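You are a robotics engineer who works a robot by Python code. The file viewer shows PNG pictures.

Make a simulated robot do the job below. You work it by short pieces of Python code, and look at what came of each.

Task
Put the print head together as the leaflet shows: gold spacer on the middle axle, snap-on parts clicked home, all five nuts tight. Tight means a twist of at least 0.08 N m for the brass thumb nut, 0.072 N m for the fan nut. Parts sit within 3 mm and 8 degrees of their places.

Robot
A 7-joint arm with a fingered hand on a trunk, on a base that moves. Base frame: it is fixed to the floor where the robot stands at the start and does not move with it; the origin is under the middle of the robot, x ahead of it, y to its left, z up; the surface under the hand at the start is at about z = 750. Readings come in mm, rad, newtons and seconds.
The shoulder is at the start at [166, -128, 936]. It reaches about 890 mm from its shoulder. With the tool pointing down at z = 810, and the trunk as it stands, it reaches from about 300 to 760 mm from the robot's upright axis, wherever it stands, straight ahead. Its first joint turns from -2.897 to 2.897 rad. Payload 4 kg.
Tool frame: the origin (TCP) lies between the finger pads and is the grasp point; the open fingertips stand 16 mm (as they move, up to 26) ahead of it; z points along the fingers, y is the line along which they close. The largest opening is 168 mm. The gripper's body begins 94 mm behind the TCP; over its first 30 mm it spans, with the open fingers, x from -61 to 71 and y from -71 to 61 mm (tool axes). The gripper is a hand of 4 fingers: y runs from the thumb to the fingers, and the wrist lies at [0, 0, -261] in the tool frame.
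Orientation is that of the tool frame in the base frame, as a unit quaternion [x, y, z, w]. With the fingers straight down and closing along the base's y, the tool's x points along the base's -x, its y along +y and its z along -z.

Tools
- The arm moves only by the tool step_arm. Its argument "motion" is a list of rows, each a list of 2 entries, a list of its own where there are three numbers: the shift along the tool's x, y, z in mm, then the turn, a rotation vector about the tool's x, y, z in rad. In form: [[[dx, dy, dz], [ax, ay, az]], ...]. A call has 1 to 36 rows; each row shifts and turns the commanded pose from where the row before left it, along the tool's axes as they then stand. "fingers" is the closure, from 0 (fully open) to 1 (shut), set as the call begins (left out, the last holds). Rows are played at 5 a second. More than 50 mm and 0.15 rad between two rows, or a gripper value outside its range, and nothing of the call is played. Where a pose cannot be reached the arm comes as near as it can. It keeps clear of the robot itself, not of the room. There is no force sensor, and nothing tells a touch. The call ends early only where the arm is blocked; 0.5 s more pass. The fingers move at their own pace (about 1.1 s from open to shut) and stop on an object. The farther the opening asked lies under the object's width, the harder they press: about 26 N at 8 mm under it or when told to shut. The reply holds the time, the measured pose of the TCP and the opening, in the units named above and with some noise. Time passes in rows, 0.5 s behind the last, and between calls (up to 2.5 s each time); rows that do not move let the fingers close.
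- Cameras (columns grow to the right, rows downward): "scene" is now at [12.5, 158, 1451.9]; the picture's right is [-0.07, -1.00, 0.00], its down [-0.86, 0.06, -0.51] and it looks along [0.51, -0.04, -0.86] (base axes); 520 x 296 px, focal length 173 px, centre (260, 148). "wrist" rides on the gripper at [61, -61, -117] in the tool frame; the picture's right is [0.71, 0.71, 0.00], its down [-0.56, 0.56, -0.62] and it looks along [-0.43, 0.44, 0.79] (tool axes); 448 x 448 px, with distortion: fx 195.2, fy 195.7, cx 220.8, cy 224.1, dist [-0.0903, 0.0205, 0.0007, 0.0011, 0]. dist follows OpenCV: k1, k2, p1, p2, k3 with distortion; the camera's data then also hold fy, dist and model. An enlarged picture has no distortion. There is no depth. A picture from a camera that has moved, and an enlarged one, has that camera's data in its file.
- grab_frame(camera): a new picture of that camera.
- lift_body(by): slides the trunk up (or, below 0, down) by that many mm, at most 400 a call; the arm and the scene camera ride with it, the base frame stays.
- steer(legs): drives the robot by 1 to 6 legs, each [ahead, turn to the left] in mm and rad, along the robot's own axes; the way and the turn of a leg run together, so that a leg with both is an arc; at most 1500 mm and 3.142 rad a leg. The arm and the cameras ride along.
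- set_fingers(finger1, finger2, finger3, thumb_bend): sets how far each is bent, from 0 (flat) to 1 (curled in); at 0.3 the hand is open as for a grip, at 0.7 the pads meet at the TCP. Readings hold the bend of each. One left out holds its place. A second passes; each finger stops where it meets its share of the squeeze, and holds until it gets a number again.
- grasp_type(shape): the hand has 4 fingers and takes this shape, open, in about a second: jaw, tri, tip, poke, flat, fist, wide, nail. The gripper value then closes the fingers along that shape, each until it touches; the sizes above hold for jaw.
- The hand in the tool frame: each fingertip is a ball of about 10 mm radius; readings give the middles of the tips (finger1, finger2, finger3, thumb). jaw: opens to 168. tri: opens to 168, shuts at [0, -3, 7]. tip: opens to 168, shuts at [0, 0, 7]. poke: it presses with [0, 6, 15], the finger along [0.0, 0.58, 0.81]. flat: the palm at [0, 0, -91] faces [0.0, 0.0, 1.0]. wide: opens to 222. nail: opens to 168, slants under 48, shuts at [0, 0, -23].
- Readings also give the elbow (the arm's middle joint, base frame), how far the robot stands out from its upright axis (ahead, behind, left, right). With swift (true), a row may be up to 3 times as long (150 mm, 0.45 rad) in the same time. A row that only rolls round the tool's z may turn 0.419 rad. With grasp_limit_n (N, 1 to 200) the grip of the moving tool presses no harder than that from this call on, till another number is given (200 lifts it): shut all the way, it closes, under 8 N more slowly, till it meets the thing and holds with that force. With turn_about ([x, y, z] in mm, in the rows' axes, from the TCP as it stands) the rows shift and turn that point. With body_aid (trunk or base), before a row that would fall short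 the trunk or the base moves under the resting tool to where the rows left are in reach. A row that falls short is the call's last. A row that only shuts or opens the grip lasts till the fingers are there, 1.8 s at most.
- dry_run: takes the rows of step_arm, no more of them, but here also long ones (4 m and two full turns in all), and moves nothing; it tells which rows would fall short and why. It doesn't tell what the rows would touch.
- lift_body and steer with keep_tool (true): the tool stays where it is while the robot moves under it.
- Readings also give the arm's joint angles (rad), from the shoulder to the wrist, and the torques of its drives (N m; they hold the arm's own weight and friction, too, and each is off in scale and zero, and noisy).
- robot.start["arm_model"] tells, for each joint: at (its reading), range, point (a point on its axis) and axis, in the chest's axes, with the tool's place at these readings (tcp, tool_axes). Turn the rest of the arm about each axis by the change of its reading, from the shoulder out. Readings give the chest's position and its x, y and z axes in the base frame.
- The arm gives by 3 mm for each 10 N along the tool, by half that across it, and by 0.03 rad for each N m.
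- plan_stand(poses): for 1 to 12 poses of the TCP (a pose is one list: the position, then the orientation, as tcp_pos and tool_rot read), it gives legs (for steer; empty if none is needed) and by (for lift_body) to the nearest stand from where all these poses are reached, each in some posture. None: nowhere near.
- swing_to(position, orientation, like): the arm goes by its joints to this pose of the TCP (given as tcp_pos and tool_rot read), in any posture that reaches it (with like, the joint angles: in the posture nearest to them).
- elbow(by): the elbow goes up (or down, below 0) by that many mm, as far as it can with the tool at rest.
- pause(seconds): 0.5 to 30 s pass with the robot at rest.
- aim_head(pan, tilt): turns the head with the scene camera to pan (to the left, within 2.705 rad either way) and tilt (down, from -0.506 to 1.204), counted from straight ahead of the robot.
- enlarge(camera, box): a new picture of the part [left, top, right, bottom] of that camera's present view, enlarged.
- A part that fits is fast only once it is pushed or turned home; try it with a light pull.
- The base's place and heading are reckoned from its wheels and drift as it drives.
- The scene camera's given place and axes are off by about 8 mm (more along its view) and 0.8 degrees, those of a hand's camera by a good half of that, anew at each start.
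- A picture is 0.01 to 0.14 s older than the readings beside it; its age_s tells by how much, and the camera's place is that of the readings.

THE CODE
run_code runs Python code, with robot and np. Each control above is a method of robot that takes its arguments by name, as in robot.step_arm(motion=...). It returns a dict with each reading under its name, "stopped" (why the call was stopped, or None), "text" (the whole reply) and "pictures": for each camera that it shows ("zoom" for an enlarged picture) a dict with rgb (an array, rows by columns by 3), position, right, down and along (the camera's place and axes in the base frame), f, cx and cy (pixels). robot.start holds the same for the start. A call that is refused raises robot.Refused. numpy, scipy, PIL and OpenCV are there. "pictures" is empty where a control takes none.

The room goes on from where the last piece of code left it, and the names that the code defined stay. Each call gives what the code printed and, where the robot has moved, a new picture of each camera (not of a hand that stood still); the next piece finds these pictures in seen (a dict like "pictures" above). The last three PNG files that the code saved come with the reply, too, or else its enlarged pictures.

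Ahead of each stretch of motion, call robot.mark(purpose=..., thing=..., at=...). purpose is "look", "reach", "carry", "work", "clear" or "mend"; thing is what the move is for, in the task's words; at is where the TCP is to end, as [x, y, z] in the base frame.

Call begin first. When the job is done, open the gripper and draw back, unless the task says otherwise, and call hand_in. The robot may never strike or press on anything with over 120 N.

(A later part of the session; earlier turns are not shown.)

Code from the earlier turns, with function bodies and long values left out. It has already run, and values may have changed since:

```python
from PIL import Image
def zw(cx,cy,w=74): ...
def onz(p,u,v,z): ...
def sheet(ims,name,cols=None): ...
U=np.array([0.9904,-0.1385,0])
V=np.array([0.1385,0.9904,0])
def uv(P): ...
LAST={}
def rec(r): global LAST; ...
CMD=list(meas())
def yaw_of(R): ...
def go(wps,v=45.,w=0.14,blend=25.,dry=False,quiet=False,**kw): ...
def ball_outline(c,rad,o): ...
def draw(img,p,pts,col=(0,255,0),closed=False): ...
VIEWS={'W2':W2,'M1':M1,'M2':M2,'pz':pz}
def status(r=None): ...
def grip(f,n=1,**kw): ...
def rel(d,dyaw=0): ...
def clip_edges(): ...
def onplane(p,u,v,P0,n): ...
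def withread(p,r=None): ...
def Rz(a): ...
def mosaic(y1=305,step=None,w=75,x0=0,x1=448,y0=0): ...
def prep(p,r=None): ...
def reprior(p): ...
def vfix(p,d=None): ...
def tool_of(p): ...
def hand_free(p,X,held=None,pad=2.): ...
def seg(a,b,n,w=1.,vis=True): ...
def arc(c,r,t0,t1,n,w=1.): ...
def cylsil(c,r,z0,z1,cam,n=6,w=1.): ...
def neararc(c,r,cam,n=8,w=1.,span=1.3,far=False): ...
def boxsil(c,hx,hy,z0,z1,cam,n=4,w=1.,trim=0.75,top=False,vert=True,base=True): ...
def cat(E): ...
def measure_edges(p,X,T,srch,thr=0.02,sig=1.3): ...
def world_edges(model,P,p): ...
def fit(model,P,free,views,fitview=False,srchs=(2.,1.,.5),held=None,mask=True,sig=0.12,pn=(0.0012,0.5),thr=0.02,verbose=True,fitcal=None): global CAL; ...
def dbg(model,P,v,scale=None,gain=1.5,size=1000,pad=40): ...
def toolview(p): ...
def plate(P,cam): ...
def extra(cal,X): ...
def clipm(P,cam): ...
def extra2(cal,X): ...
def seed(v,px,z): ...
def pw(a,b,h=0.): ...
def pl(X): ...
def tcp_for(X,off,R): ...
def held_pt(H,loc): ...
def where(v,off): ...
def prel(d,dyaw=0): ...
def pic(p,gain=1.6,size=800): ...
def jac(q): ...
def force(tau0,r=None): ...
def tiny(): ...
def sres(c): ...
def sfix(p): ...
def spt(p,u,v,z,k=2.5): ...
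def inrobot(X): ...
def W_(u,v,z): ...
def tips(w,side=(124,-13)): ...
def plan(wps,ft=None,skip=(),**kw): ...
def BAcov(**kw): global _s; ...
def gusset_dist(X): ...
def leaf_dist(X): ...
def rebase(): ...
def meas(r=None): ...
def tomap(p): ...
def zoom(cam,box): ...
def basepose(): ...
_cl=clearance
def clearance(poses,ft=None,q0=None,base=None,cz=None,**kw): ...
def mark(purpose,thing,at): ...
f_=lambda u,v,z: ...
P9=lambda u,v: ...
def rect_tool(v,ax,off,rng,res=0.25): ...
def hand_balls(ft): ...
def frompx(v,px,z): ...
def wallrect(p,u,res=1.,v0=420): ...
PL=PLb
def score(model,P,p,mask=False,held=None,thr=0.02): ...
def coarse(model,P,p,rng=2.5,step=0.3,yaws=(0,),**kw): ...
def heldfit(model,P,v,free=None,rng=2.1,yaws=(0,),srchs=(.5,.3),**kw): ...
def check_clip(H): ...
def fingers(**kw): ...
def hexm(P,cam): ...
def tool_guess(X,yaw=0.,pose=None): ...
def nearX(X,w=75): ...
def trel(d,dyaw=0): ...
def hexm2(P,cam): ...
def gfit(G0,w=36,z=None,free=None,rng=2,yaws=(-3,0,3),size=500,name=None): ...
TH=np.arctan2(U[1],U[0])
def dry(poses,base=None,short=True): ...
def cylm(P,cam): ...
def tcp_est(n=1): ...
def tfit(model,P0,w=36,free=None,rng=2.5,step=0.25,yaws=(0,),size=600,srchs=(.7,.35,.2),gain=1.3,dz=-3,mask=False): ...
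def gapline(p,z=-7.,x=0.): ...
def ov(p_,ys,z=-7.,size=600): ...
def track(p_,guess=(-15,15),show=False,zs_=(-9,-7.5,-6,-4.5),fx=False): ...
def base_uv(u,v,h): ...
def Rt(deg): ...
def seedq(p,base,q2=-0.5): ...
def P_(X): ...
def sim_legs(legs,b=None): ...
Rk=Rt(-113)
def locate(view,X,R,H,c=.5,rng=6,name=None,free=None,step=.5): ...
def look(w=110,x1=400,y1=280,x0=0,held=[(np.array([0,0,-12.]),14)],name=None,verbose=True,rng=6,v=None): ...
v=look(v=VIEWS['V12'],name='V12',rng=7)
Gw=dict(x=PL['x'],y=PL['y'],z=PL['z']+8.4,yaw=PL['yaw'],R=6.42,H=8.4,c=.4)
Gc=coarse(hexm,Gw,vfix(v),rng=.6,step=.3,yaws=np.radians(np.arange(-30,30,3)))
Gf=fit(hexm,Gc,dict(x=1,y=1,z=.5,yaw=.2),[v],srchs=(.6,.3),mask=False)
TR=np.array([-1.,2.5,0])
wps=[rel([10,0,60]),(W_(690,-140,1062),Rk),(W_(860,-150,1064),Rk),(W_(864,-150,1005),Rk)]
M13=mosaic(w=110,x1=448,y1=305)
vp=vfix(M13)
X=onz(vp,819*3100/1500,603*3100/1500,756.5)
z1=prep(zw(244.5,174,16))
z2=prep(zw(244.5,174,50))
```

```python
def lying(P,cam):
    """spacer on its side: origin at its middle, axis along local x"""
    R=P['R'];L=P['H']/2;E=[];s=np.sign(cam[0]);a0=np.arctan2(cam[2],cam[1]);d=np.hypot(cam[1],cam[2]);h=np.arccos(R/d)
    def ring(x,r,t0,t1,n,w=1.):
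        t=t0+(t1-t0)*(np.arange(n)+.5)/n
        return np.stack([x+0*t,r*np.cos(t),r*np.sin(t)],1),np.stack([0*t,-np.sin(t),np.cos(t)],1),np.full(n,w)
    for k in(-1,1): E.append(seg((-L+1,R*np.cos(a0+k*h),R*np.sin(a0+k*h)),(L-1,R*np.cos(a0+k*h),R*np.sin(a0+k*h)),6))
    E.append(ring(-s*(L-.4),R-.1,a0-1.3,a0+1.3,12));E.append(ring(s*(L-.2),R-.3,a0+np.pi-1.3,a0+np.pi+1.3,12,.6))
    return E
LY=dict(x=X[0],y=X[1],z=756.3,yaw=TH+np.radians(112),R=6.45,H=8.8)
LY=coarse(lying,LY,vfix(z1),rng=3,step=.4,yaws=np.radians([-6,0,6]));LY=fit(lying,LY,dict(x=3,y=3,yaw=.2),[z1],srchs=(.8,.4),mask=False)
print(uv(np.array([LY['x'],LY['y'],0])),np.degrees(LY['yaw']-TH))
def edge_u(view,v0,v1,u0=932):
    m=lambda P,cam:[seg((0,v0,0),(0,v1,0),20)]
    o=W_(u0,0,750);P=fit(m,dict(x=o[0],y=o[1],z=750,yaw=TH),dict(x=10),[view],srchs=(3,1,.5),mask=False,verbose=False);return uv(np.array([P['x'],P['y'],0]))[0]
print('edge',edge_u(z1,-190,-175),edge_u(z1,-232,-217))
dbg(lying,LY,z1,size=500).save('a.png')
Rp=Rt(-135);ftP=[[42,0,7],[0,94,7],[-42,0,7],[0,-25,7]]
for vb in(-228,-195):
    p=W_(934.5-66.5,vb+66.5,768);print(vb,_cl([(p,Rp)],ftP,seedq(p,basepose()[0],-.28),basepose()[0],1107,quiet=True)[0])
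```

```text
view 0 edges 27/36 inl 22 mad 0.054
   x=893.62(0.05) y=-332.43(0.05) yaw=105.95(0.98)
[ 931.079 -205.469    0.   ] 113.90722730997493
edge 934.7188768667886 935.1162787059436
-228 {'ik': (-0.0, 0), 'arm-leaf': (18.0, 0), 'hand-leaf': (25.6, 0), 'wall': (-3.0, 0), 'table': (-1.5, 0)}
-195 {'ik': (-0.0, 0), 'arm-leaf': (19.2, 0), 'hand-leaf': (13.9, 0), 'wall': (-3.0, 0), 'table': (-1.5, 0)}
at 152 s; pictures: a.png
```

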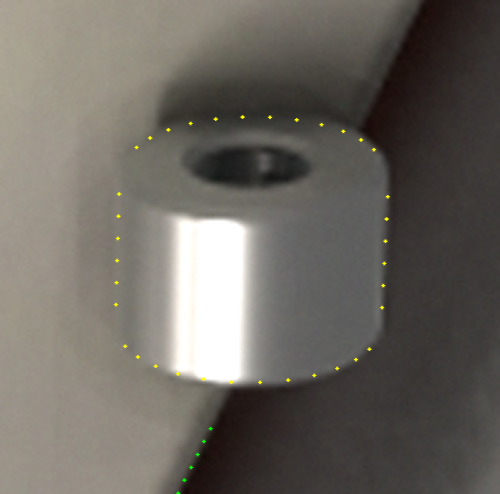

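```python
WALL=946.
mark('mend','dropped grey spacer',W_(866,-166,790))
fingers(finger1=0.55,finger3=0.55)
r=rec(robot.elbow(by=30));status()
wps=[(W_(865,-155,900),Rp),(W_(866,-166,790),Rp)]
w_,q_=plan(wps,ft=LAST['fingertips'])
assert w_['hand-leaf'][0]>8 and w_['wall'][0]>8
go(wps)
fingers(finger2=0.3)
M14=mosaic(w=110,x1=448,y1=320);VIEWS['M14']=M14;pic(M14,size=1400,gain=1.5).save('a.png')
```

```text
t 152.8 bend [0.14, 0.65, 0.14, 0.65] tips [[113.2, 1.3, -3.8], [0.5, 19.9, 7.3], [-112.4, 0.7, -4.5], [0.2, -20.2, 6.5]] w 100.5 shape fingers
t 153.9 tcp [ 833.6 -270.1 1004.6] err [-1.3 -1.9 -0.4] roterr mrad [-1.  2. -4.] yaw -121.2 w 88.0
   q [0.681, -0.396, 0.637, 1.164, 0.005, 1.34, 0.115] tau [0.31, -1.16, -15.82, -5.83, 0.04, 0.02, -0.08] cz 1105.7 tips [0.5, 19.9, 7.3] [0.2, -20.2, 6.5]
clear {'ik': (-0.0, 19), 'arm-leaf': (30.0, 19), 'hand-leaf': (18.2, 2), 'wall': (-4.2, 18), 'table': (20.2, 19)} q [ 0.68 -0.37  1.01  1.3  -0.    0.84  0.48]
Traceback (most recent call last):
  File "code168", line 7, in <module>
    assert w_['hand-leaf'][0]>8 and w_['wall'][0]>8
           ^^^^^^^^^^^^^^^^^^^^^^^^^^^^^^^^^^^^^^^^
AssertionError
at 154 s; pictures: scene, wrist
```

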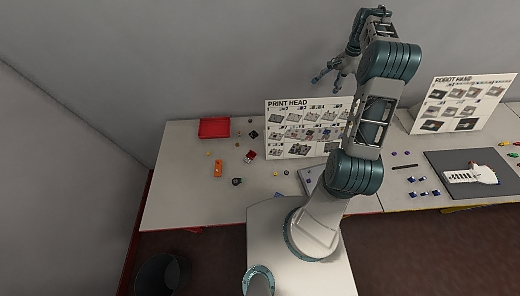

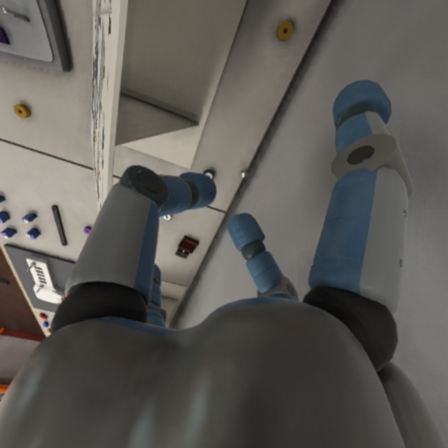

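```python
go([(W_(865,-155,900),Rk)],v=30,grasp_limit_n=10);print(LAST['bend'],LAST['fingertips'])
wps=[(W_(866,-166,790),Rp)]
w_,q_=plan(wps,ft=LAST['fingertips'])
assert w_['hand-leaf'][0]>8 and w_['wall'][0]>6
go(wps)
fingers(finger2=0.3)
M14=mosaic(w=110,x1=448,y1=320);VIEWS['M14']=M14;pic(M14,size=1400,gain=1.5).save('a.png')
```

```text
t 155.7 tcp [ 835.  -275.6  898.4] err [-0.2 -2.3 -1.6] roterr mrad [-1.  2. -4.] yaw -121.2 w 58.3
   q [0.7, -0.414, 0.775, 1.309, 0.003, 1.058, 0.115] tau [0.41, -0.66, -17.06, -5.15, -0.06, -0.08, -0.05] cz 1105.7 tips [0.5, 19.9, 7.3] [0.2, -20.2, 6.5]
[0.41, 0.65, 0.4, 0.65] [[69.9, -0.6, 13.5], [0.5, 19.9, 7.3], [-71.1, 0.8, 13.0], [0.2, -20.2, 6.5]]
clear {'ik': (-0.0, 10), 'arm-leaf': (30.1, 10), 'hand-leaf': (18.3, 0), 'wall': (18.4, 10), 'table': (14.0, 10)} q [ 0.66 -0.35  1.    1.3  -0.    0.84  0.47]
t 157.2 tcp [ 834.8 -286.1  787.7] err [ 0.1 -1.8 -2.3] roterr mrad [-5.  3. -1.] yaw -143.0 w 46.9
   q [0.646, -0.321, 1.014, 1.295, 0.007, 0.833, 0.461] tau [0.32, -0.73, -18.19, -4.84, 0.04, -0.1, -0.07] cz 1105.7 tips [0.5, 19.9, 7.3] [0.2, -20.2, 6.5]
t 158.6 bend [0.51, 0.54, 0.45, 0.65] tips [[48.2, 0.3, 10.0], [0.1, 40.9, 11.9], [-59.9, 0.2, 12.7], [0.2, -20.2, 6.5]] w 37.9 shape fingers
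at 159 s; pictures: scene, wrist, a.png
```

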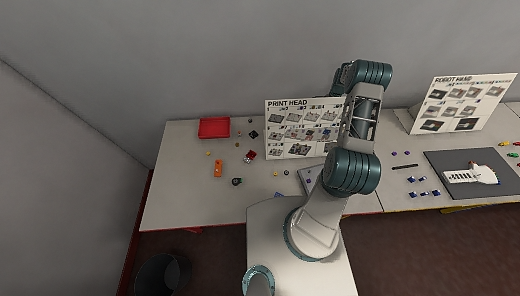

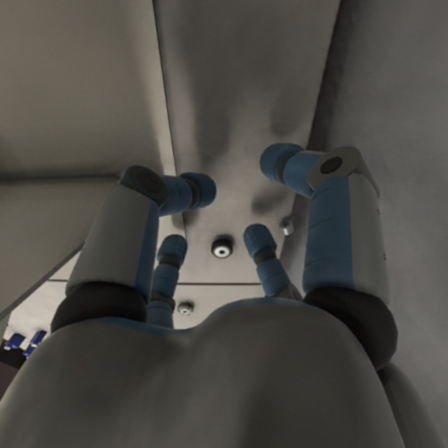

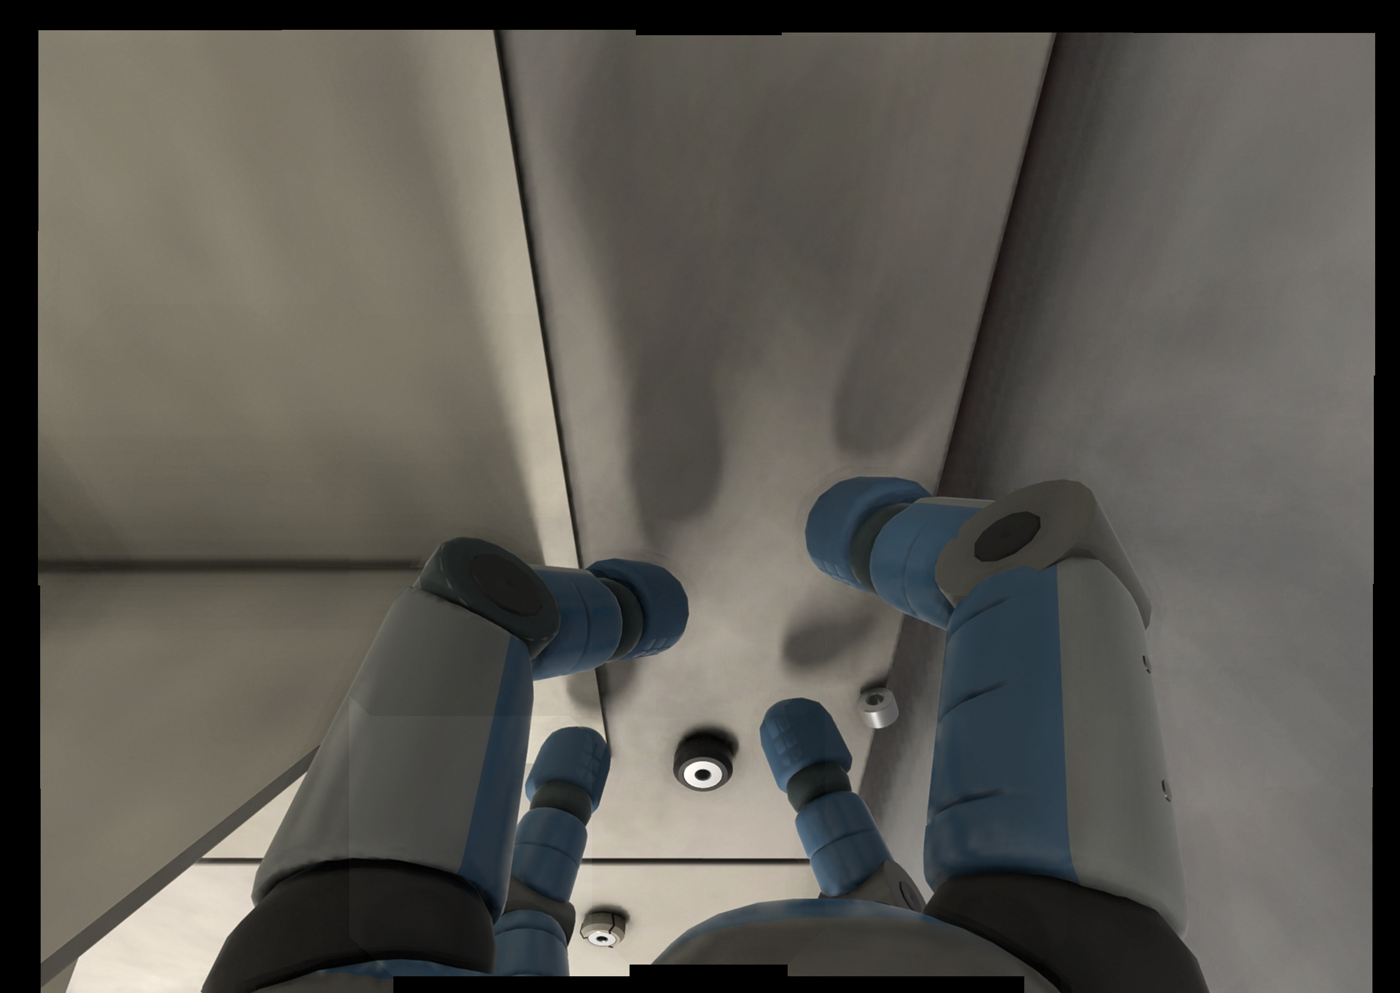

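```python
fingers(finger1=0.65,finger2=0.33,finger3=0.65)
rec(robot.pause(seconds=1.0));print(LAST['time_s'],LAST['bend'],LAST['fingertips'])
```

```text
t 159.9 bend [0.58, 0.43, 0.55, 0.65] tips [[33.5, 0.4, 9.1], [0.6, 64.9, 13.0], [-38.3, -0.3, 12.1], [0.2, -20.2, 6.5]] w 24.9 shape fingers
160.9 [0.64, 0.36, 0.65, 0.65] [[21.4, -0.3, 6.9], [0.8, 81.3, 10.4], [-20.6, 1.0, 6.3], [0.2, -20.2, 6.5]]
at 161 s; pictures: scene, wrist
```

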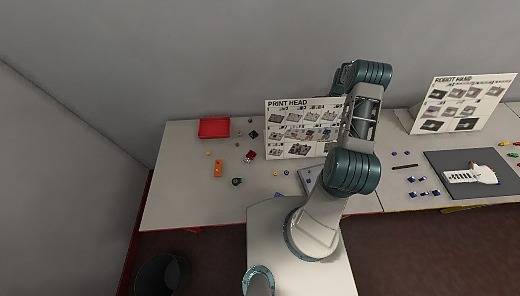

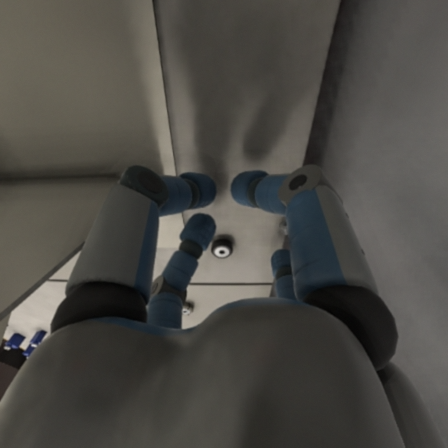

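```python
Rp=Rt(-131)
fingers(finger1=0.27)
go([(W_(866,-170,790),Rp)],v=10)
rec(robot.pause(seconds=1.5));print(LAST['time_s'],LAST['bend'],LAST['fingertips'])
z3=prep(zw(288,240,75));pic(z3,size=800,gain=1.8).save('a.png')
```

```text
t 162.3 bend [0.54, 0.33, 0.65, 0.65] tips [[40.2, -0.5, 11.5], [0.4, 87.4, 7.1], [-19.4, -0.1, 7.1], [0.2, -20.2, 6.5]] w 30.5 shape fingers
t 163.2 tcp [ 833.3 -290.1  788.9] err [-0.8 -1.8 -1.1] roterr mrad [-4. -1. -1.] yaw -139.0 w 47.4
   q [0.656, -0.328, 1.016, 1.288, 0.007, 0.836, 0.386] tau [-0.23, -0.11, -17.66, -4.96, -0.02, -0.03, -0.02] cz 1105.7 tips [0.4, 87.4, 7.1] [0.2, -20.2, 6.5]
164.7 [0.33, 0.33, 0.65, 0.65] [[88.8, -0.2, 7.6], [0.4, 87.4, 7.1], [-19.4, -0.1, 7.1], [0.2, -20.2, 6.5]]
at 165 s; pictures: scene, wrist, a.png
```

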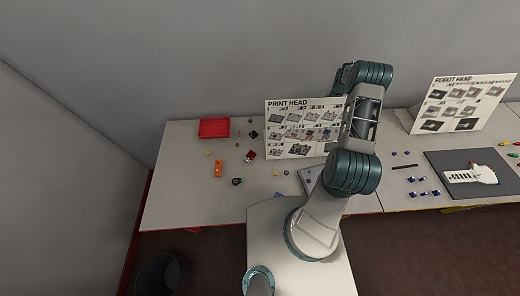

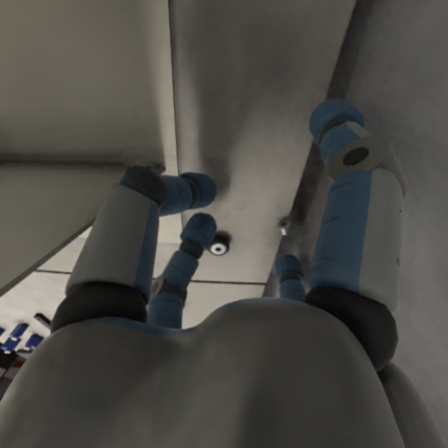

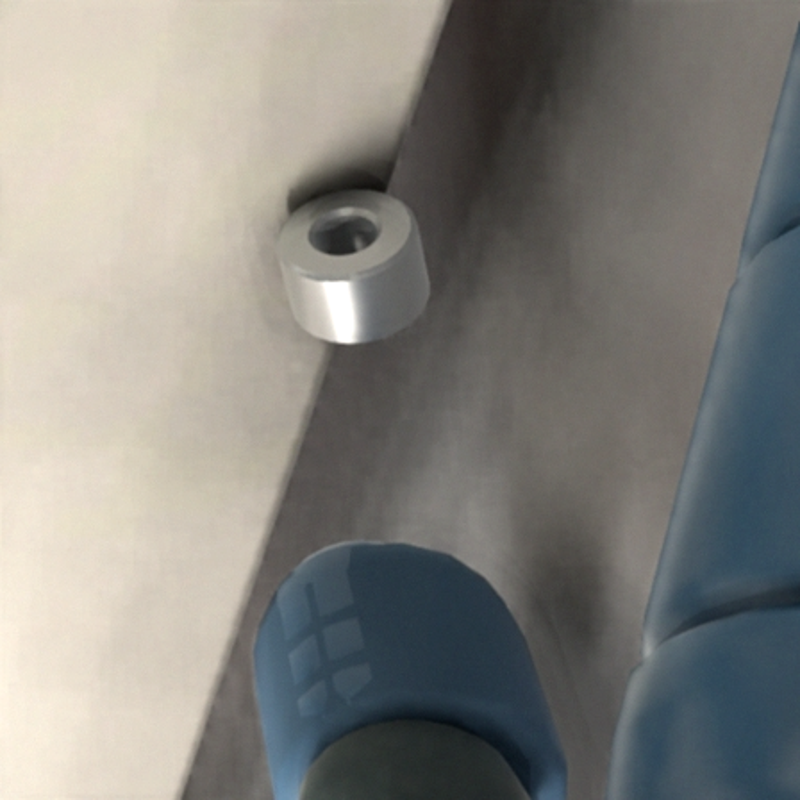

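```python
def plowstate(LY,w=75,px=None,free=None,rng=3):
    t,R=meas();z=prep(zw(*(px or (288,240)),w));p=vfix(z);t,R=tool_of(z)
    L=coarse(lying,LY,p,rng=rng,step=.4,yaws=np.radians([-8,0,8]));L=fit(lying,L,free or dict(x=3,y=3,yaw=.2,z=1),[z],srchs=(.8,.4,.3),mask=False)
    ball=t+R@np.array(LAST['fingertips'][1])
    print('spacer',uv(np.array([L['x'],L['y'],L['z']])),'axis %.1f'%np.degrees(L['yaw']-TH),'ball',uv(ball),'tcp',uv(t))
    img=np.clip(p['rgb']*1.7,0,255).astype(np.uint8).copy();draw(img,p,ball_outline(ball,9.6,p['position']),closed=True)
    return L,z,[dbg(lying,L,z,size=500),Image.fromarray(img).resize((700,700))]
LY,z3,ims=plowstate(LY);print('edge',edge_u(z3,-190,-175),edge_u(z3,-240,-220),LAST['fingertips'])
sheet(ims,'a.png')
```

```text
view 0 edges 36/36 inl 35 mad 0.023
   x=891.65(0.19) y=-331.49(0.43) yaw=106.65(1.07) z=756.73(0.49)
spacer [ 929.007 -204.816  756.726] axis 114.6 ball [ 931.93 -229.25  782.37] tcp [ 865.919 -171.93   789.207]
edge 932.7364591519643 932.3999677939908 [[88.8, -0.2, 7.6], [0.4, 87.4, 7.1], [-19.4, -0.1, 7.1], [0.2, -20.2, 6.5]]
at 165 s; pictures: a.png
```

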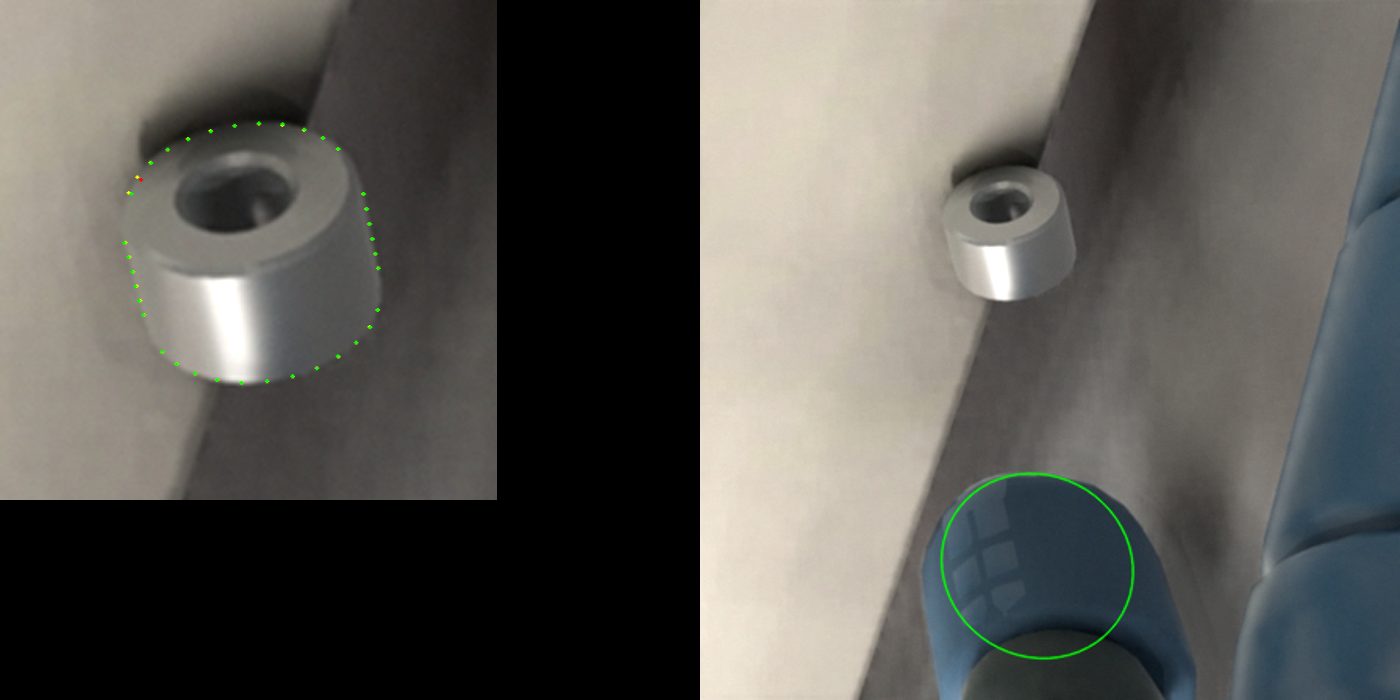

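```python
tau0=np.array(LAST['joint torques'])
dz=768.9-tcp_est()[2]
go([rel(U*1.8+V*3+[0,0,dz])],v=12);print(force(tau0),LAST['fingertips'])
LY,z3,ims=plowstate(LY,px=(292,255));print('edge',edge_u(z3,-190,-175))
sheet(ims,'a.png')
```

```text
t 166.1 tcp [ 836.  -287.7  769.4] err [-0.3 -2.1 -1.3] roterr mrad [-4. -1. -1.] yaw -139.0 w 82.6
   q [0.644, -0.319, 1.065, 1.269, 0.007, 0.808, 0.389] tau [0.19, -1.07, -18.43, -4.33, -0.12, -0.18, -0.03] cz 1105.7 tips [0.4, 87.4, 7.1] [0.2, -20.2, 6.5]
[0.093 0.055 0.164] [[96.6, -0.3, 5.8], [0.4, 87.4, 7.1], [-19.4, -0.1, 7.1], [0.2, -20.2, 6.5]]
  view 0 edges 36/36 inl 35 mad 0.020
   x=891.56(0.17) y=-330.74(0.42) yaw=106.85(0.93) z=756.31(0.41)
spacer [ 928.811 -204.08   756.314] axis 114.8 ball [ 933.856 -226.05   762.875] tcp [ 867.746 -168.848  769.753]
edge 932.4007966377101
at 166 s; pictures: scene, wrist, a.png
```

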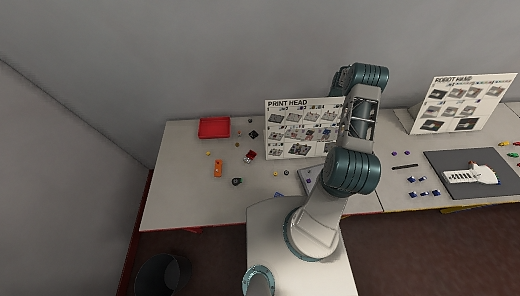

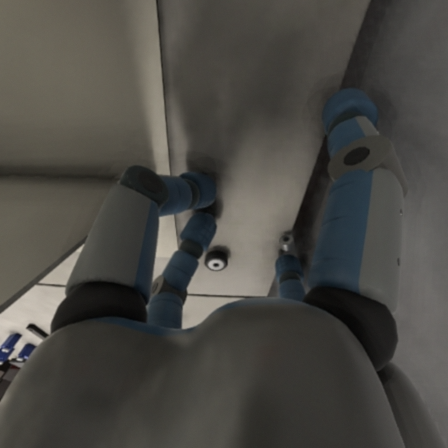

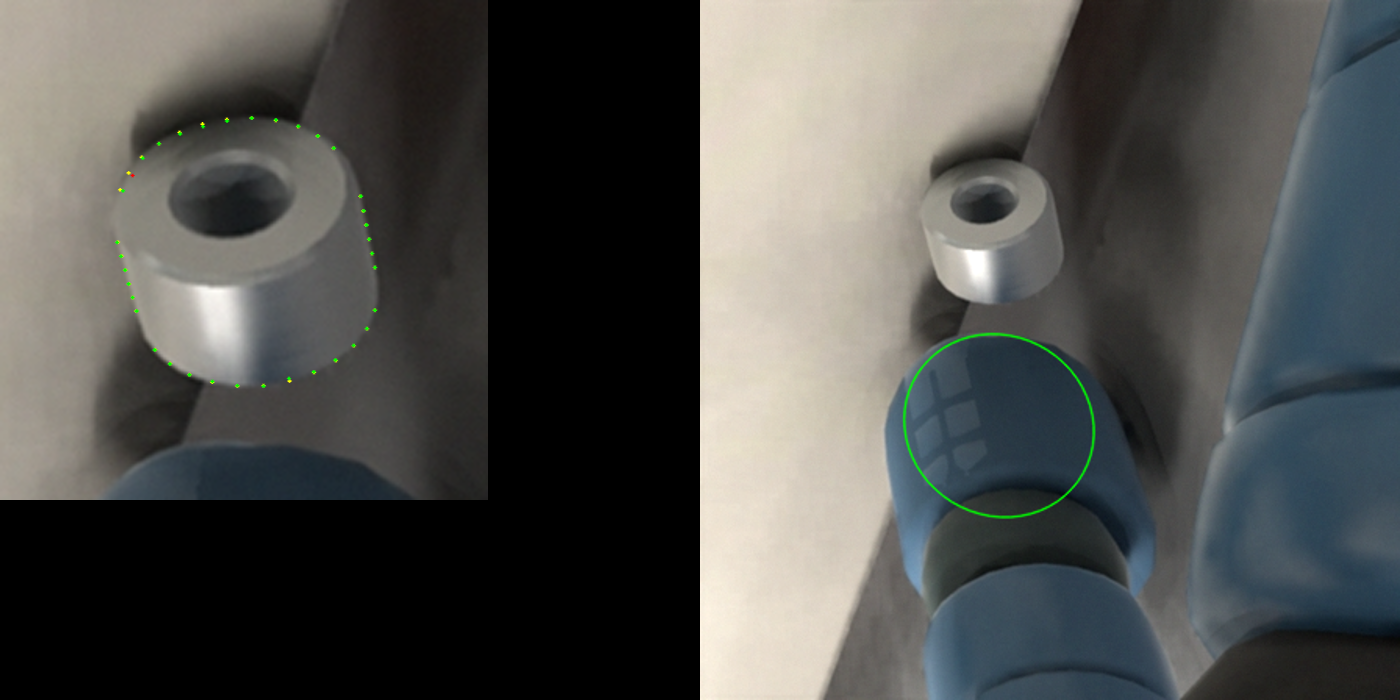

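```python
d114=U*np.cos(np.radians(113))+V*np.sin(np.radians(113))
mark('mend','dropped grey spacer',CMD[0]+V*9+d114*20)
go([rel(V*3+[0,0,-1.3]),rel(V*9+[0,0,-1.3]),rel(V*9+d114*20+[0,0,-1.3])],v=5,blend=2);print(force(tau0),LAST['fingertips'])
z3=prep(zw(292,255,75));pic(z3,size=700,gain=1.8).save('a.png')
```

```text
t 168.0 tcp [ 832.4 -258.2  769.6] err [ 0.  -0.8  0.2] roterr mrad [-4. -1. -1.] yaw -139.0 w 84.6
   q [0.688, -0.428, 1.026, 1.358, 0.007, 0.756, 0.454] tau [0.28, -0.7, -17.52, -4.49, -0.13, 0.01, -0.01] cz 1108.3 tips [0.4, 87.4, 7.1] [0.2, -20.2, 6.5]
[-0.42   0.166 -0.48 ] [[97.0, -0.8, 4.9], [0.4, 87.4, 7.1], [-19.4, -0.1, 7.1], [0.2, -20.2, 6.5]]
at 168 s; pictures: scene, wrist, a.png
```

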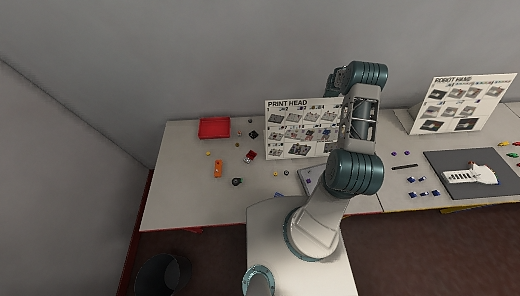

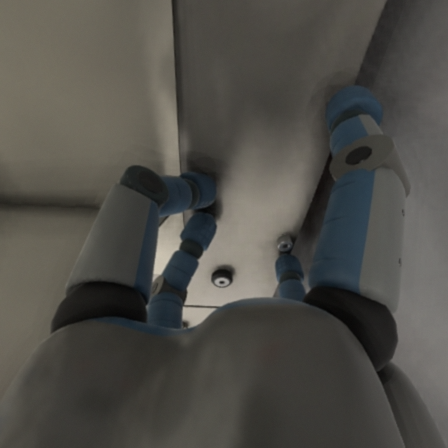

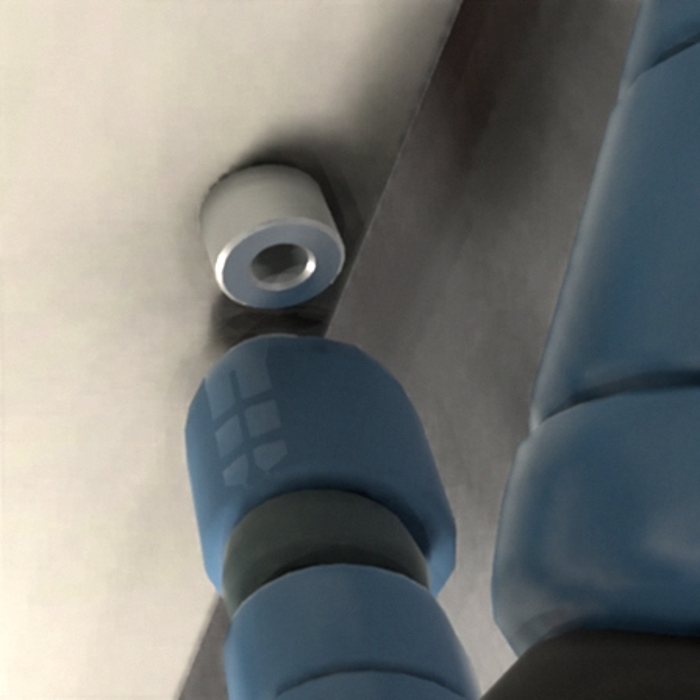

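```python
def upstate(SW,px=(288,245),w=75,rng=4,fi=1):
    z=prep(zw(*px,w));p=vfix(z);t,R=tool_of(z)
    L=coarse(cylm,SW,p,rng=rng,step=.5);L=fit(cylm,L,dict(x=3,y=3,z=.7),[z],srchs=(.8,.4,.3),mask=False)
    ball=t+R@np.array(LAST['fingertips'][fi]);S_=np.array([L['x'],L['y'],L['z']]);d=uv(S_-ball)
    print('spacer',uv(S_),'ball',uv(ball),'tcp',uv(t),'ball->spacer',d,'az %.0f dist %.1f'%(np.degrees(np.arctan2(d[1],d[0])),np.hypot(*d[:2])))
    img=np.clip(p['rgb']*1.7,0,255).astype(np.uint8).copy();draw(img,p,ball_outline(ball,9.6,p['position']),closed=True)
    return L,d,[dbg(cylm,L,z,size=400),Image.fromarray(img).resize((600,600))]
X=onz(vfix(z3),280*448/700,262*448/700,758.7);SW=dict(x=X[0],y=X[1],z=758.7,yaw=0,R=6.45,H=8.8,c=.5)
SW,d,ims=upstate(SW);sheet(ims,'a.png')
```

```text
view 0 edges 34/36 inl 32 mad 0.038
   x=886.86(0.16) y=-304.75(0.38) z=759.64(0.38)
spacer [ 920.558 -178.991  759.642] ball [ 926.804 -198.52   763.162] tcp [ 860.682 -141.327  770.003] ball->spacer [-6.245 19.529 -3.52 ] az 108 dist 20.5
at 168 s; pictures: a.png
```

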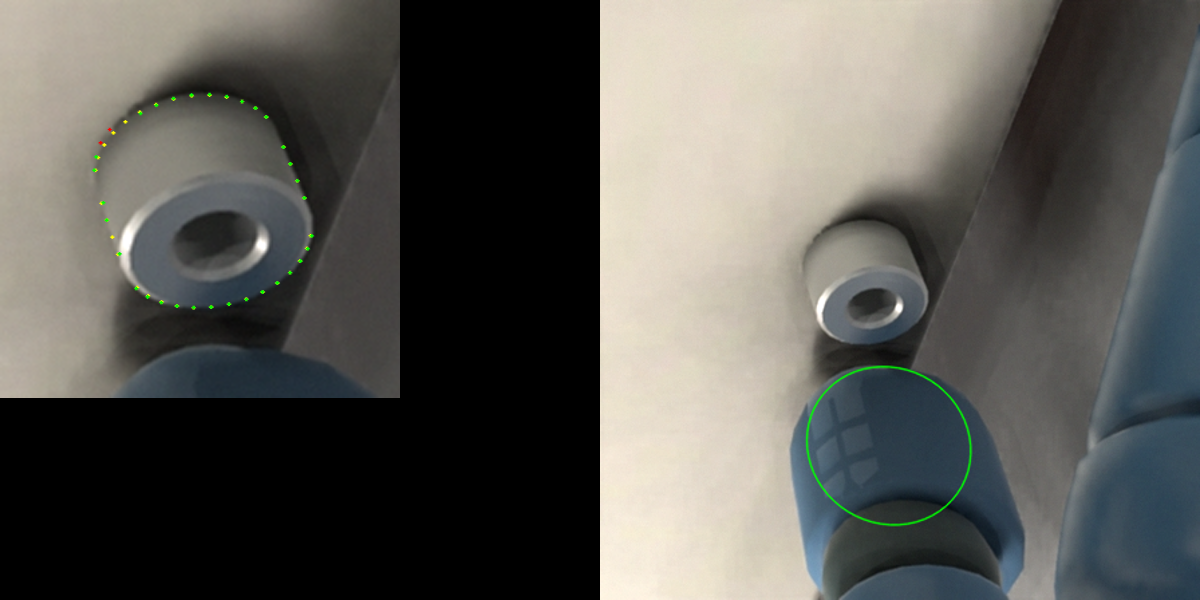

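```python
def az(a): return U*np.cos(np.radians(a))+V*np.sin(np.radians(a))
s0=U*d[0]+V*d[1]-az(139)*16.3+[0,0,-1.3]
wps=[rel(s0),rel(s0+az(139)*14)]
plan(wps,ft=LAST['fingertips'],blend=1)
mark('mend','dropped grey spacer',wps[-1][0])
go(wps,v=6,blend=1);print(force(tau0))
X=np.array([SW['x'],SW['y'],0])+az(139)*11;SW,d,ims=upstate(dict(SW,x=X[0],y=X[1],z=759.3),rng=5);sheet(ims,'a.png')
```

```text
clear {'ik': (-0.0, 3), 'arm-leaf': (10.3, 3), 'hand-leaf': (12.8, 3), 'wall': (4.1, 1), 'table': (-1.5, 3)} q [ 0.68 -0.46  1.    1.42 -0.    0.72  0.49]
t 169.5 tcp [ 830.6 -240.4  767.3] err [ 0.2 -1.5 -0.8] roterr mrad [-6. -2. -1.] yaw -139.0 w 84.4
   q [0.677, -0.452, 1.002, 1.415, 0.007, 0.721, 0.489] tau [0.42, -0.66, -16.01, -3.33, -0.24, 0.2, -0.01] cz 1108.3 tips [0.4, 87.4, 7.1] [-0.6, -19.2, 6.1]
[-1.092  0.648 -3.455]
  view 0 edges 34/36 inl 30 mad 0.038
   x=880.40(0.17) y=-292.43(0.43) z=758.64(0.42)
spacer [ 912.448 -167.687  758.637] ball [ 922.344 -180.419  760.605] tcp [ 856.208 -123.235  767.383] ball->spacer [-9.896 12.732 -1.968] az 128 dist 16.1
at 170 s; pictures: scene, wrist, a.png
```

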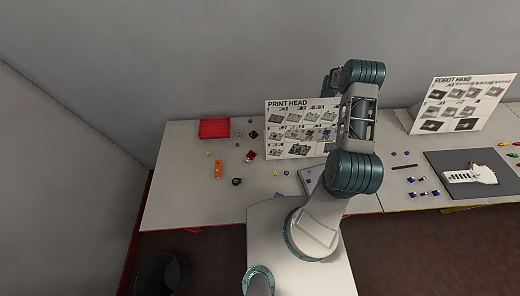

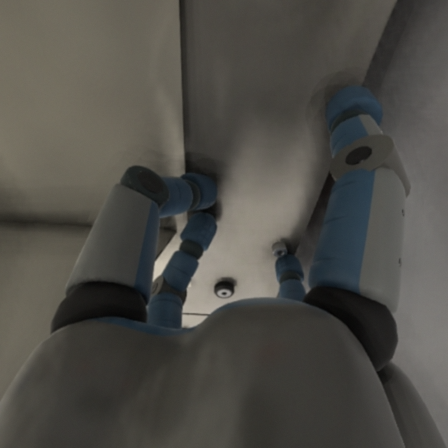

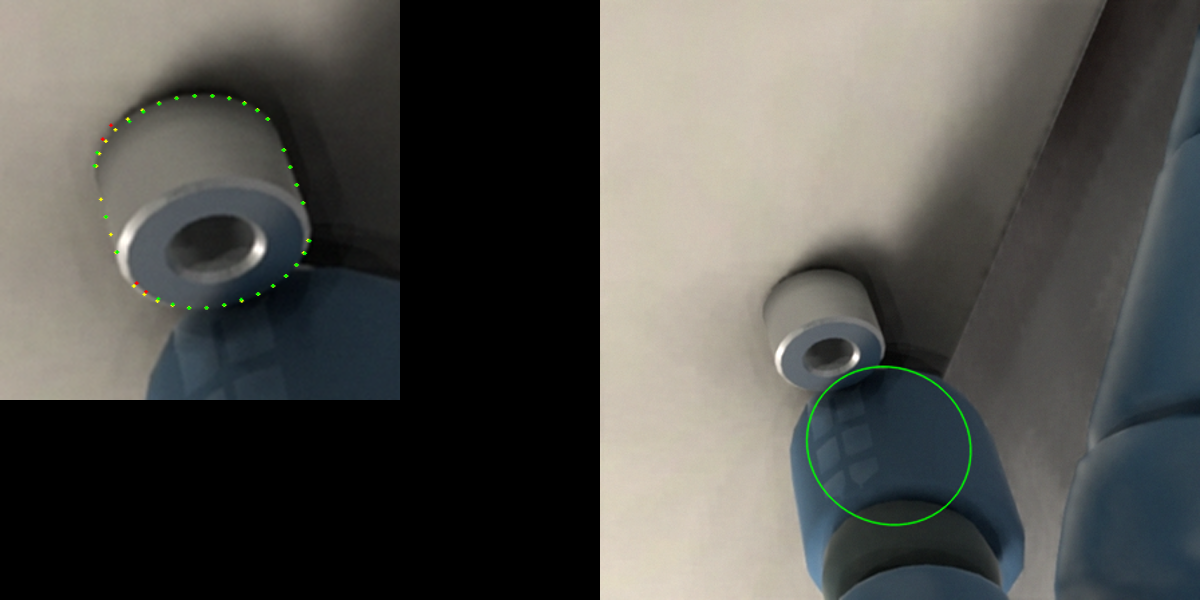

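```python
mark('mend','dropped grey spacer',W_(862,-149,790))
go([rel(U*2+[0,0,24],6)],v=20)
grip(0.28,3,grasp_limit_n=10);print(LAST['shape'],LAST['fingertips'])
Rq=Rt(-110);rr=LAST['fingertips'][1][1]
tg=np.array([SW['x'],SW['y'],0])+az(-20)*(17.5-rr)+[0,0,788];print(uv(tg))
wps=[(tg-(tcp_est()-CMD[0]),Rq)]
w_,q_=plan(wps,ft=LAST['fingertips'])
assert w_['wall'][0]>0 and w_['hand-leaf'][0]>5
go(wps,v=15)
SW,d,ims=upstate(SW,px=(272,232),w=90);sheet(ims,'a.png')
```

```text
t 170.5 tcp [ 831.5 -240.6  791.2] err [-0.9 -1.4 -0.9] roterr mrad [-6. -2. -5.] yaw -133.2 w 84.5
   q [0.689, -0.464, 0.944, 1.429, 0.007, 0.764, 0.387] tau [-0.35, -0.41, -16.95, -4.79, -0.1, -0.03, -0.02] cz 1108.3 tips [0.4, 87.4, 7.1] [0.0, -20.4, 6.6]
t 171.8 tcp [ 832.  -240.5  791.2] err [-0.4 -1.3 -0.9] roterr mrad [-6. -2. -5.] yaw -133.2 w 120.6
   q [0.688, -0.464, 0.946, 1.429, 0.007, 0.764, 0.389] tau [0.25, -0.5, -17.21, -4.33, -0.06, -0.03, -0.03] cz 1108.3 tips [0.0, 69.9, 7.2] [0.1, -70.4, 6.5]
tip [[124.3, -0.1, -13.3], [0.0, 69.9, 7.2], [-122.9, -0.1, -11.6], [0.1, -70.4, 6.5]]
[ 863.204 -149.764  788.   ]
clear {'ik': (-0.0, 6), 'arm-leaf': (28.5, 5), 'hand-leaf': (15.8, 6), 'wall': (4.2, 6), 'table': (19.6, 6)} q [ 0.72 -0.45  1.    1.33 -0.    0.82  0.09]
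t 173.1 tcp [ 833.2 -268.2  788.1] err [-1.6 -2.2 -1.2] roterr mrad [-2. -1. -1.] yaw -118.0 w 120.6
   q [0.717, -0.447, 1.0, 1.33, 0.003, 0.808, 0.079] tau [-0.17, -0.57, -17.56, -4.66, 0.02, -0.22, 0.0] cz 1108.3 tips [0.0, 69.9, 7.2] [0.1, -70.4, 6.5]
  view 0 edges 34/36 inl 29 mad 0.077
   x=880.33(0.23) y=-292.38(0.32) z=758.70(0.45)
spacer [ 912.376 -167.651  758.698] ball [ 928.685 -174.377  781.367] tcp [ 862.985 -150.474  788.459] ball->spacer [-16.309   6.726 -22.669] az 158 dist 17.6
at 173 s; pictures: scene, wrist, a.png
```

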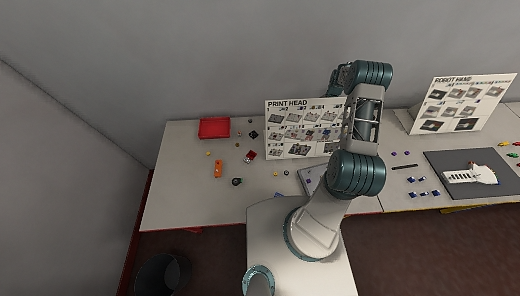

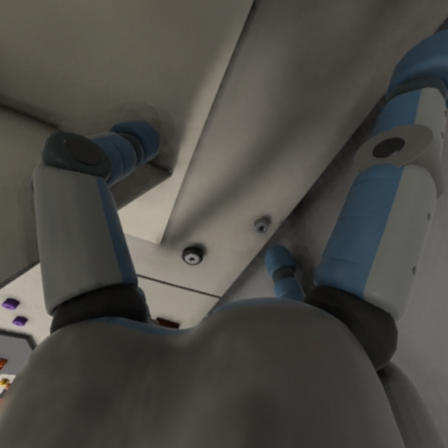

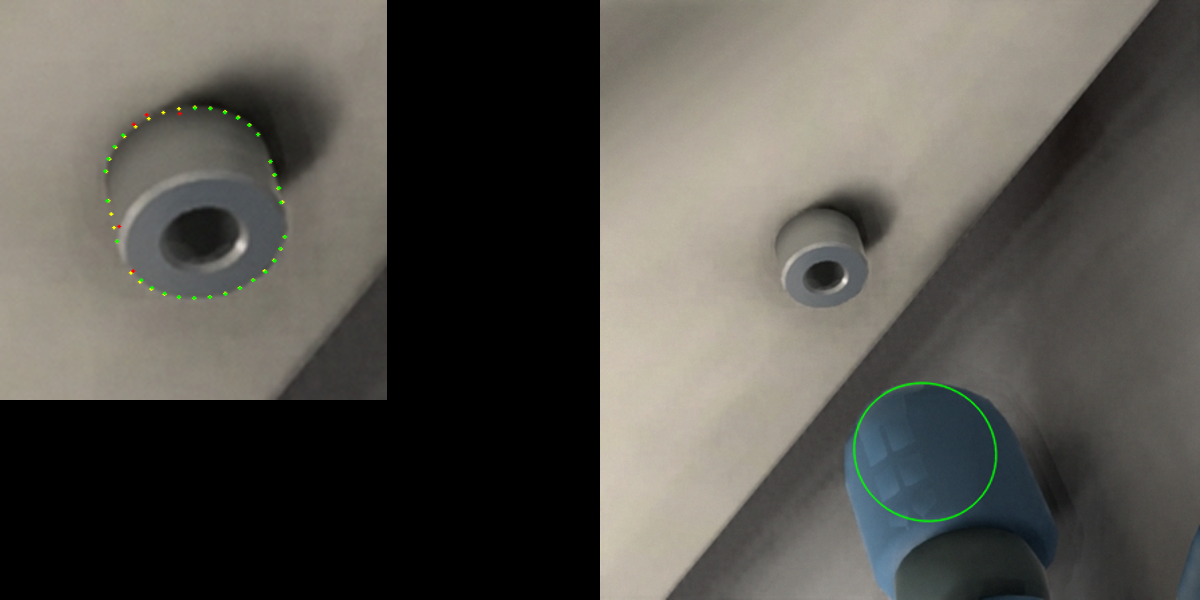

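```python
tau0=np.array(LAST['joint torques'])
go([rel(az(70)*0.7+[0,0,771.6-tcp_est()[2]])],v=12);f_=force(tau0);print(f_)
if f_[2]>-4:
    grip(0.52,1,grasp_limit_n=5);print(force(tau0),LAST['fingertips'])
X=np.array([SW['x'],SW['y'],0])+az(160)*17;SW,d,ims=upstate(dict(SW,x=X[0],y=X[1]),px=(258,232),w=90,rng=7);sheet(ims,'a.png')
```

```text
t 174.1 tcp [ 834.1 -267.5  772.8] err [-1.  -2.1 -0.2] roterr mrad [-4. -5. -3.] yaw -118.2 w 120.5
   q [0.71, -0.442, 1.038, 1.319, 0.003, 0.777, 0.082] tau [-0.35, -1.0, -18.18, -4.92, -0.23, -0.23, -0.06] cz 1108.3 tips [0.0, 69.9, 7.2] [0.1, -70.4, 6.5]
[0.315 0.736 1.26 ]
t 175.7 tcp [ 834.3 -267.3  772.8] err [-0.8 -1.9 -0.2] roterr mrad [-1. -3.  1.] yaw -117.9 w 80.6
   q [0.709, -0.44, 1.04, 1.316, 0.003, 0.782, 0.08] tau [0.05, -0.55, -17.72, -4.53, -0.08, -0.05, -0.03] cz 1108.3 tips [0.1, 48.4, 7.0] [0.4, -49.4, 7.4]
[-0.552  0.433  0.793] [[124.3, -0.1, -13.3], [0.1, 48.4, 7.0], [-124.4, -0.3, -13.1], [0.4, -49.4, 7.4]]
  view 0 edges 34/36 inl 30 mad 0.058
   x=866.08(0.19) y=-284.43(0.30) z=759.15(0.42)
spacer [ 897.159 -161.75   759.153] ball [ 909.017 -165.561  766.14 ] tcp [ 863.49  -149.07   773.004] ball->spacer [-11.858   3.811  -6.987] az 162 dist 12.5
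at 176 s; pictures: scene, wrist, a.png
```

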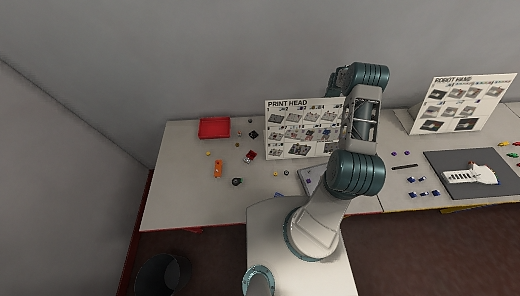

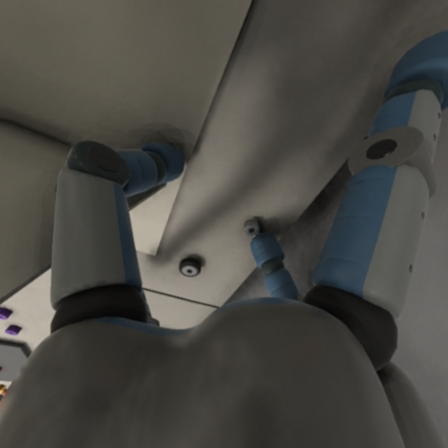

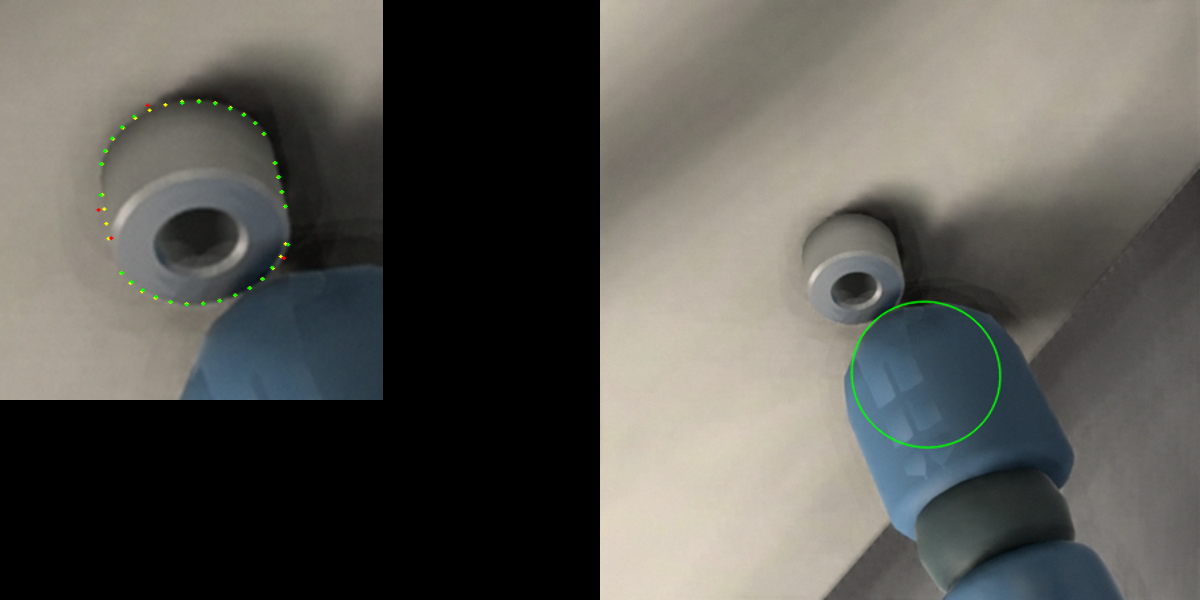

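```python
grip(0.83,1);print(force(tau0),LAST['fingertips'])
X=np.array([SW['x'],SW['y'],0])+az(160)*25;SW,d,ims=upstate(dict(SW,x=X[0],y=X[1]),px=(238,218),w=90,rng=7);sheet(ims,'a.png')
```

```text
t 177.6 tcp [ 834.3 -267.3  772.9] err [-0.8 -1.9 -0.1] roterr mrad [-1. -3.  1.] yaw -117.9 w 28.7
   q [0.709, -0.44, 1.04, 1.316, 0.003, 0.782, 0.08] tau [0.01, -0.55, -17.67, -4.25, -0.07, -0.03, -0.07] cz 1108.3 tips [0.0, 21.5, 5.1] [0.0, -22.8, 6.2]
[-0.682  0.483  0.518] [[122.5, -0.1, -11.5], [0.0, 21.5, 5.1], [-122.9, -0.1, -11.4], [0.0, -22.8, 6.2]]
  view 0 edges 31/36 inl 26 mad 0.085
   x=843.31(0.13) y=-271.96(0.28) z=758.98(0.47)
spacer [ 872.876 -152.551  758.979] ball [ 883.712 -156.445  768.072] tcp [ 863.498 -149.074  773.11 ] ball->spacer [-10.836   3.894  -9.092] az 160 dist 11.5
at 178 s; pictures: scene, wrist, a.png
```

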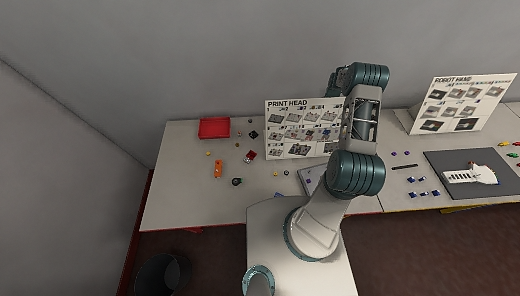

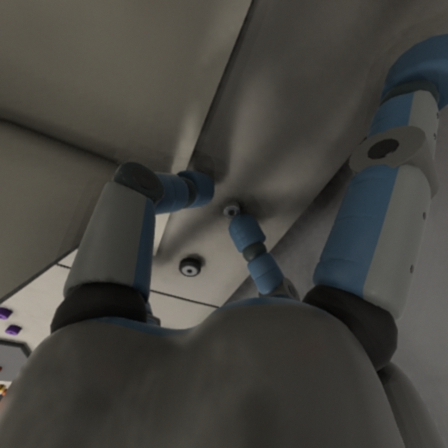

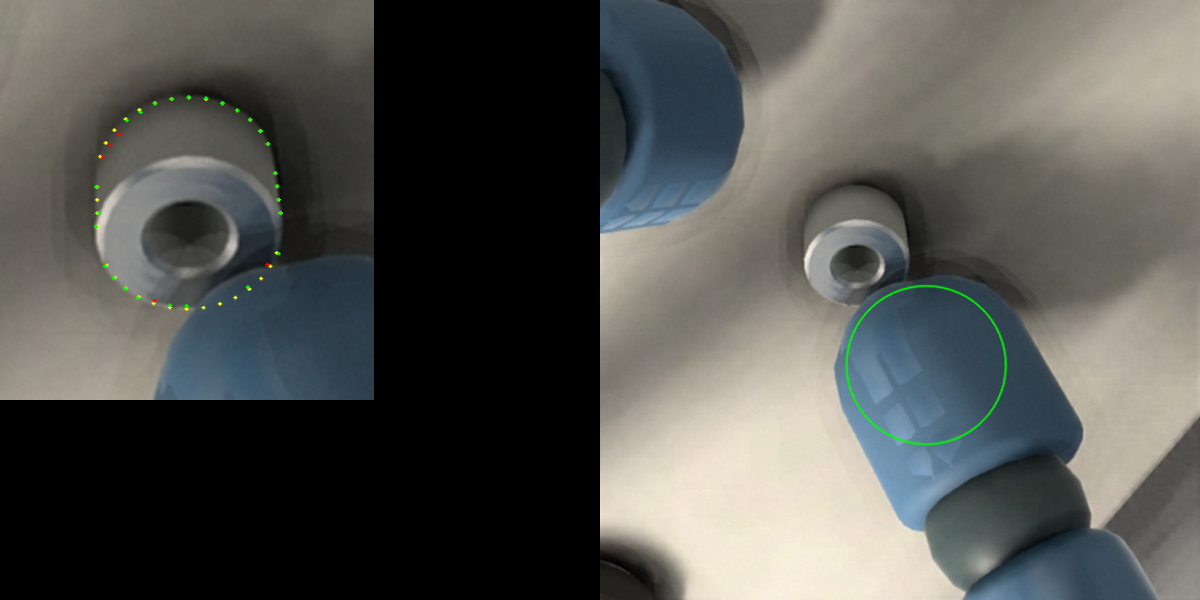

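```python
SP,i1=tfit(cylm,dict(x=0,y=10,z=-15,yaw=0,R=6.47,H=8.89,c=.5),rng=3,free=dict(x=3,y=3,z=1))
tgt=trel([SP['x']+0.1,SP['y']-0.2,SP['z']+10.0-0.5]);mark('reach','second grey spacer',tgt[0])
go([trel([SP['x']+0.1,SP['y']-0.2,0]),tgt],v=10,blend=3);print(force(tau0))
SP,i1=tfit(cylm,dict(SP,x=0,y=0,z=-10.),rng=2,free=dict(x=3,y=3,z=2));i1.save('a.png')
```

```text
view 0 edges 32/36 inl 32 mad 0.023
   x=0.02(0.18) y=9.88(0.21) z=-14.07(0.44)
t 178.5 tcp [ 843.2 -272.4  767.5] err [-0.4 -2.4 -0.9] roterr mrad [-1. -3. -1.] yaw -118.0 w 28.7
   q [0.689, -0.412, 1.084, 1.246, 0.003, 0.81, 0.072] tau [-0.08, -0.23, -17.8, -4.47, 0.08, -0.16, -0.11] cz 1108.3 tips [-0.3, 23.7, 6.1] [0.0, -22.8, 6.2]
[-0.377 -0.129  0.429]
  view 0 edges 36/36 inl 36 mad 0.019
   x=-0.16(0.17) y=0.14(0.17) z=-9.57(0.38)
at 178 s; pictures: scene, wrist, a.png
```

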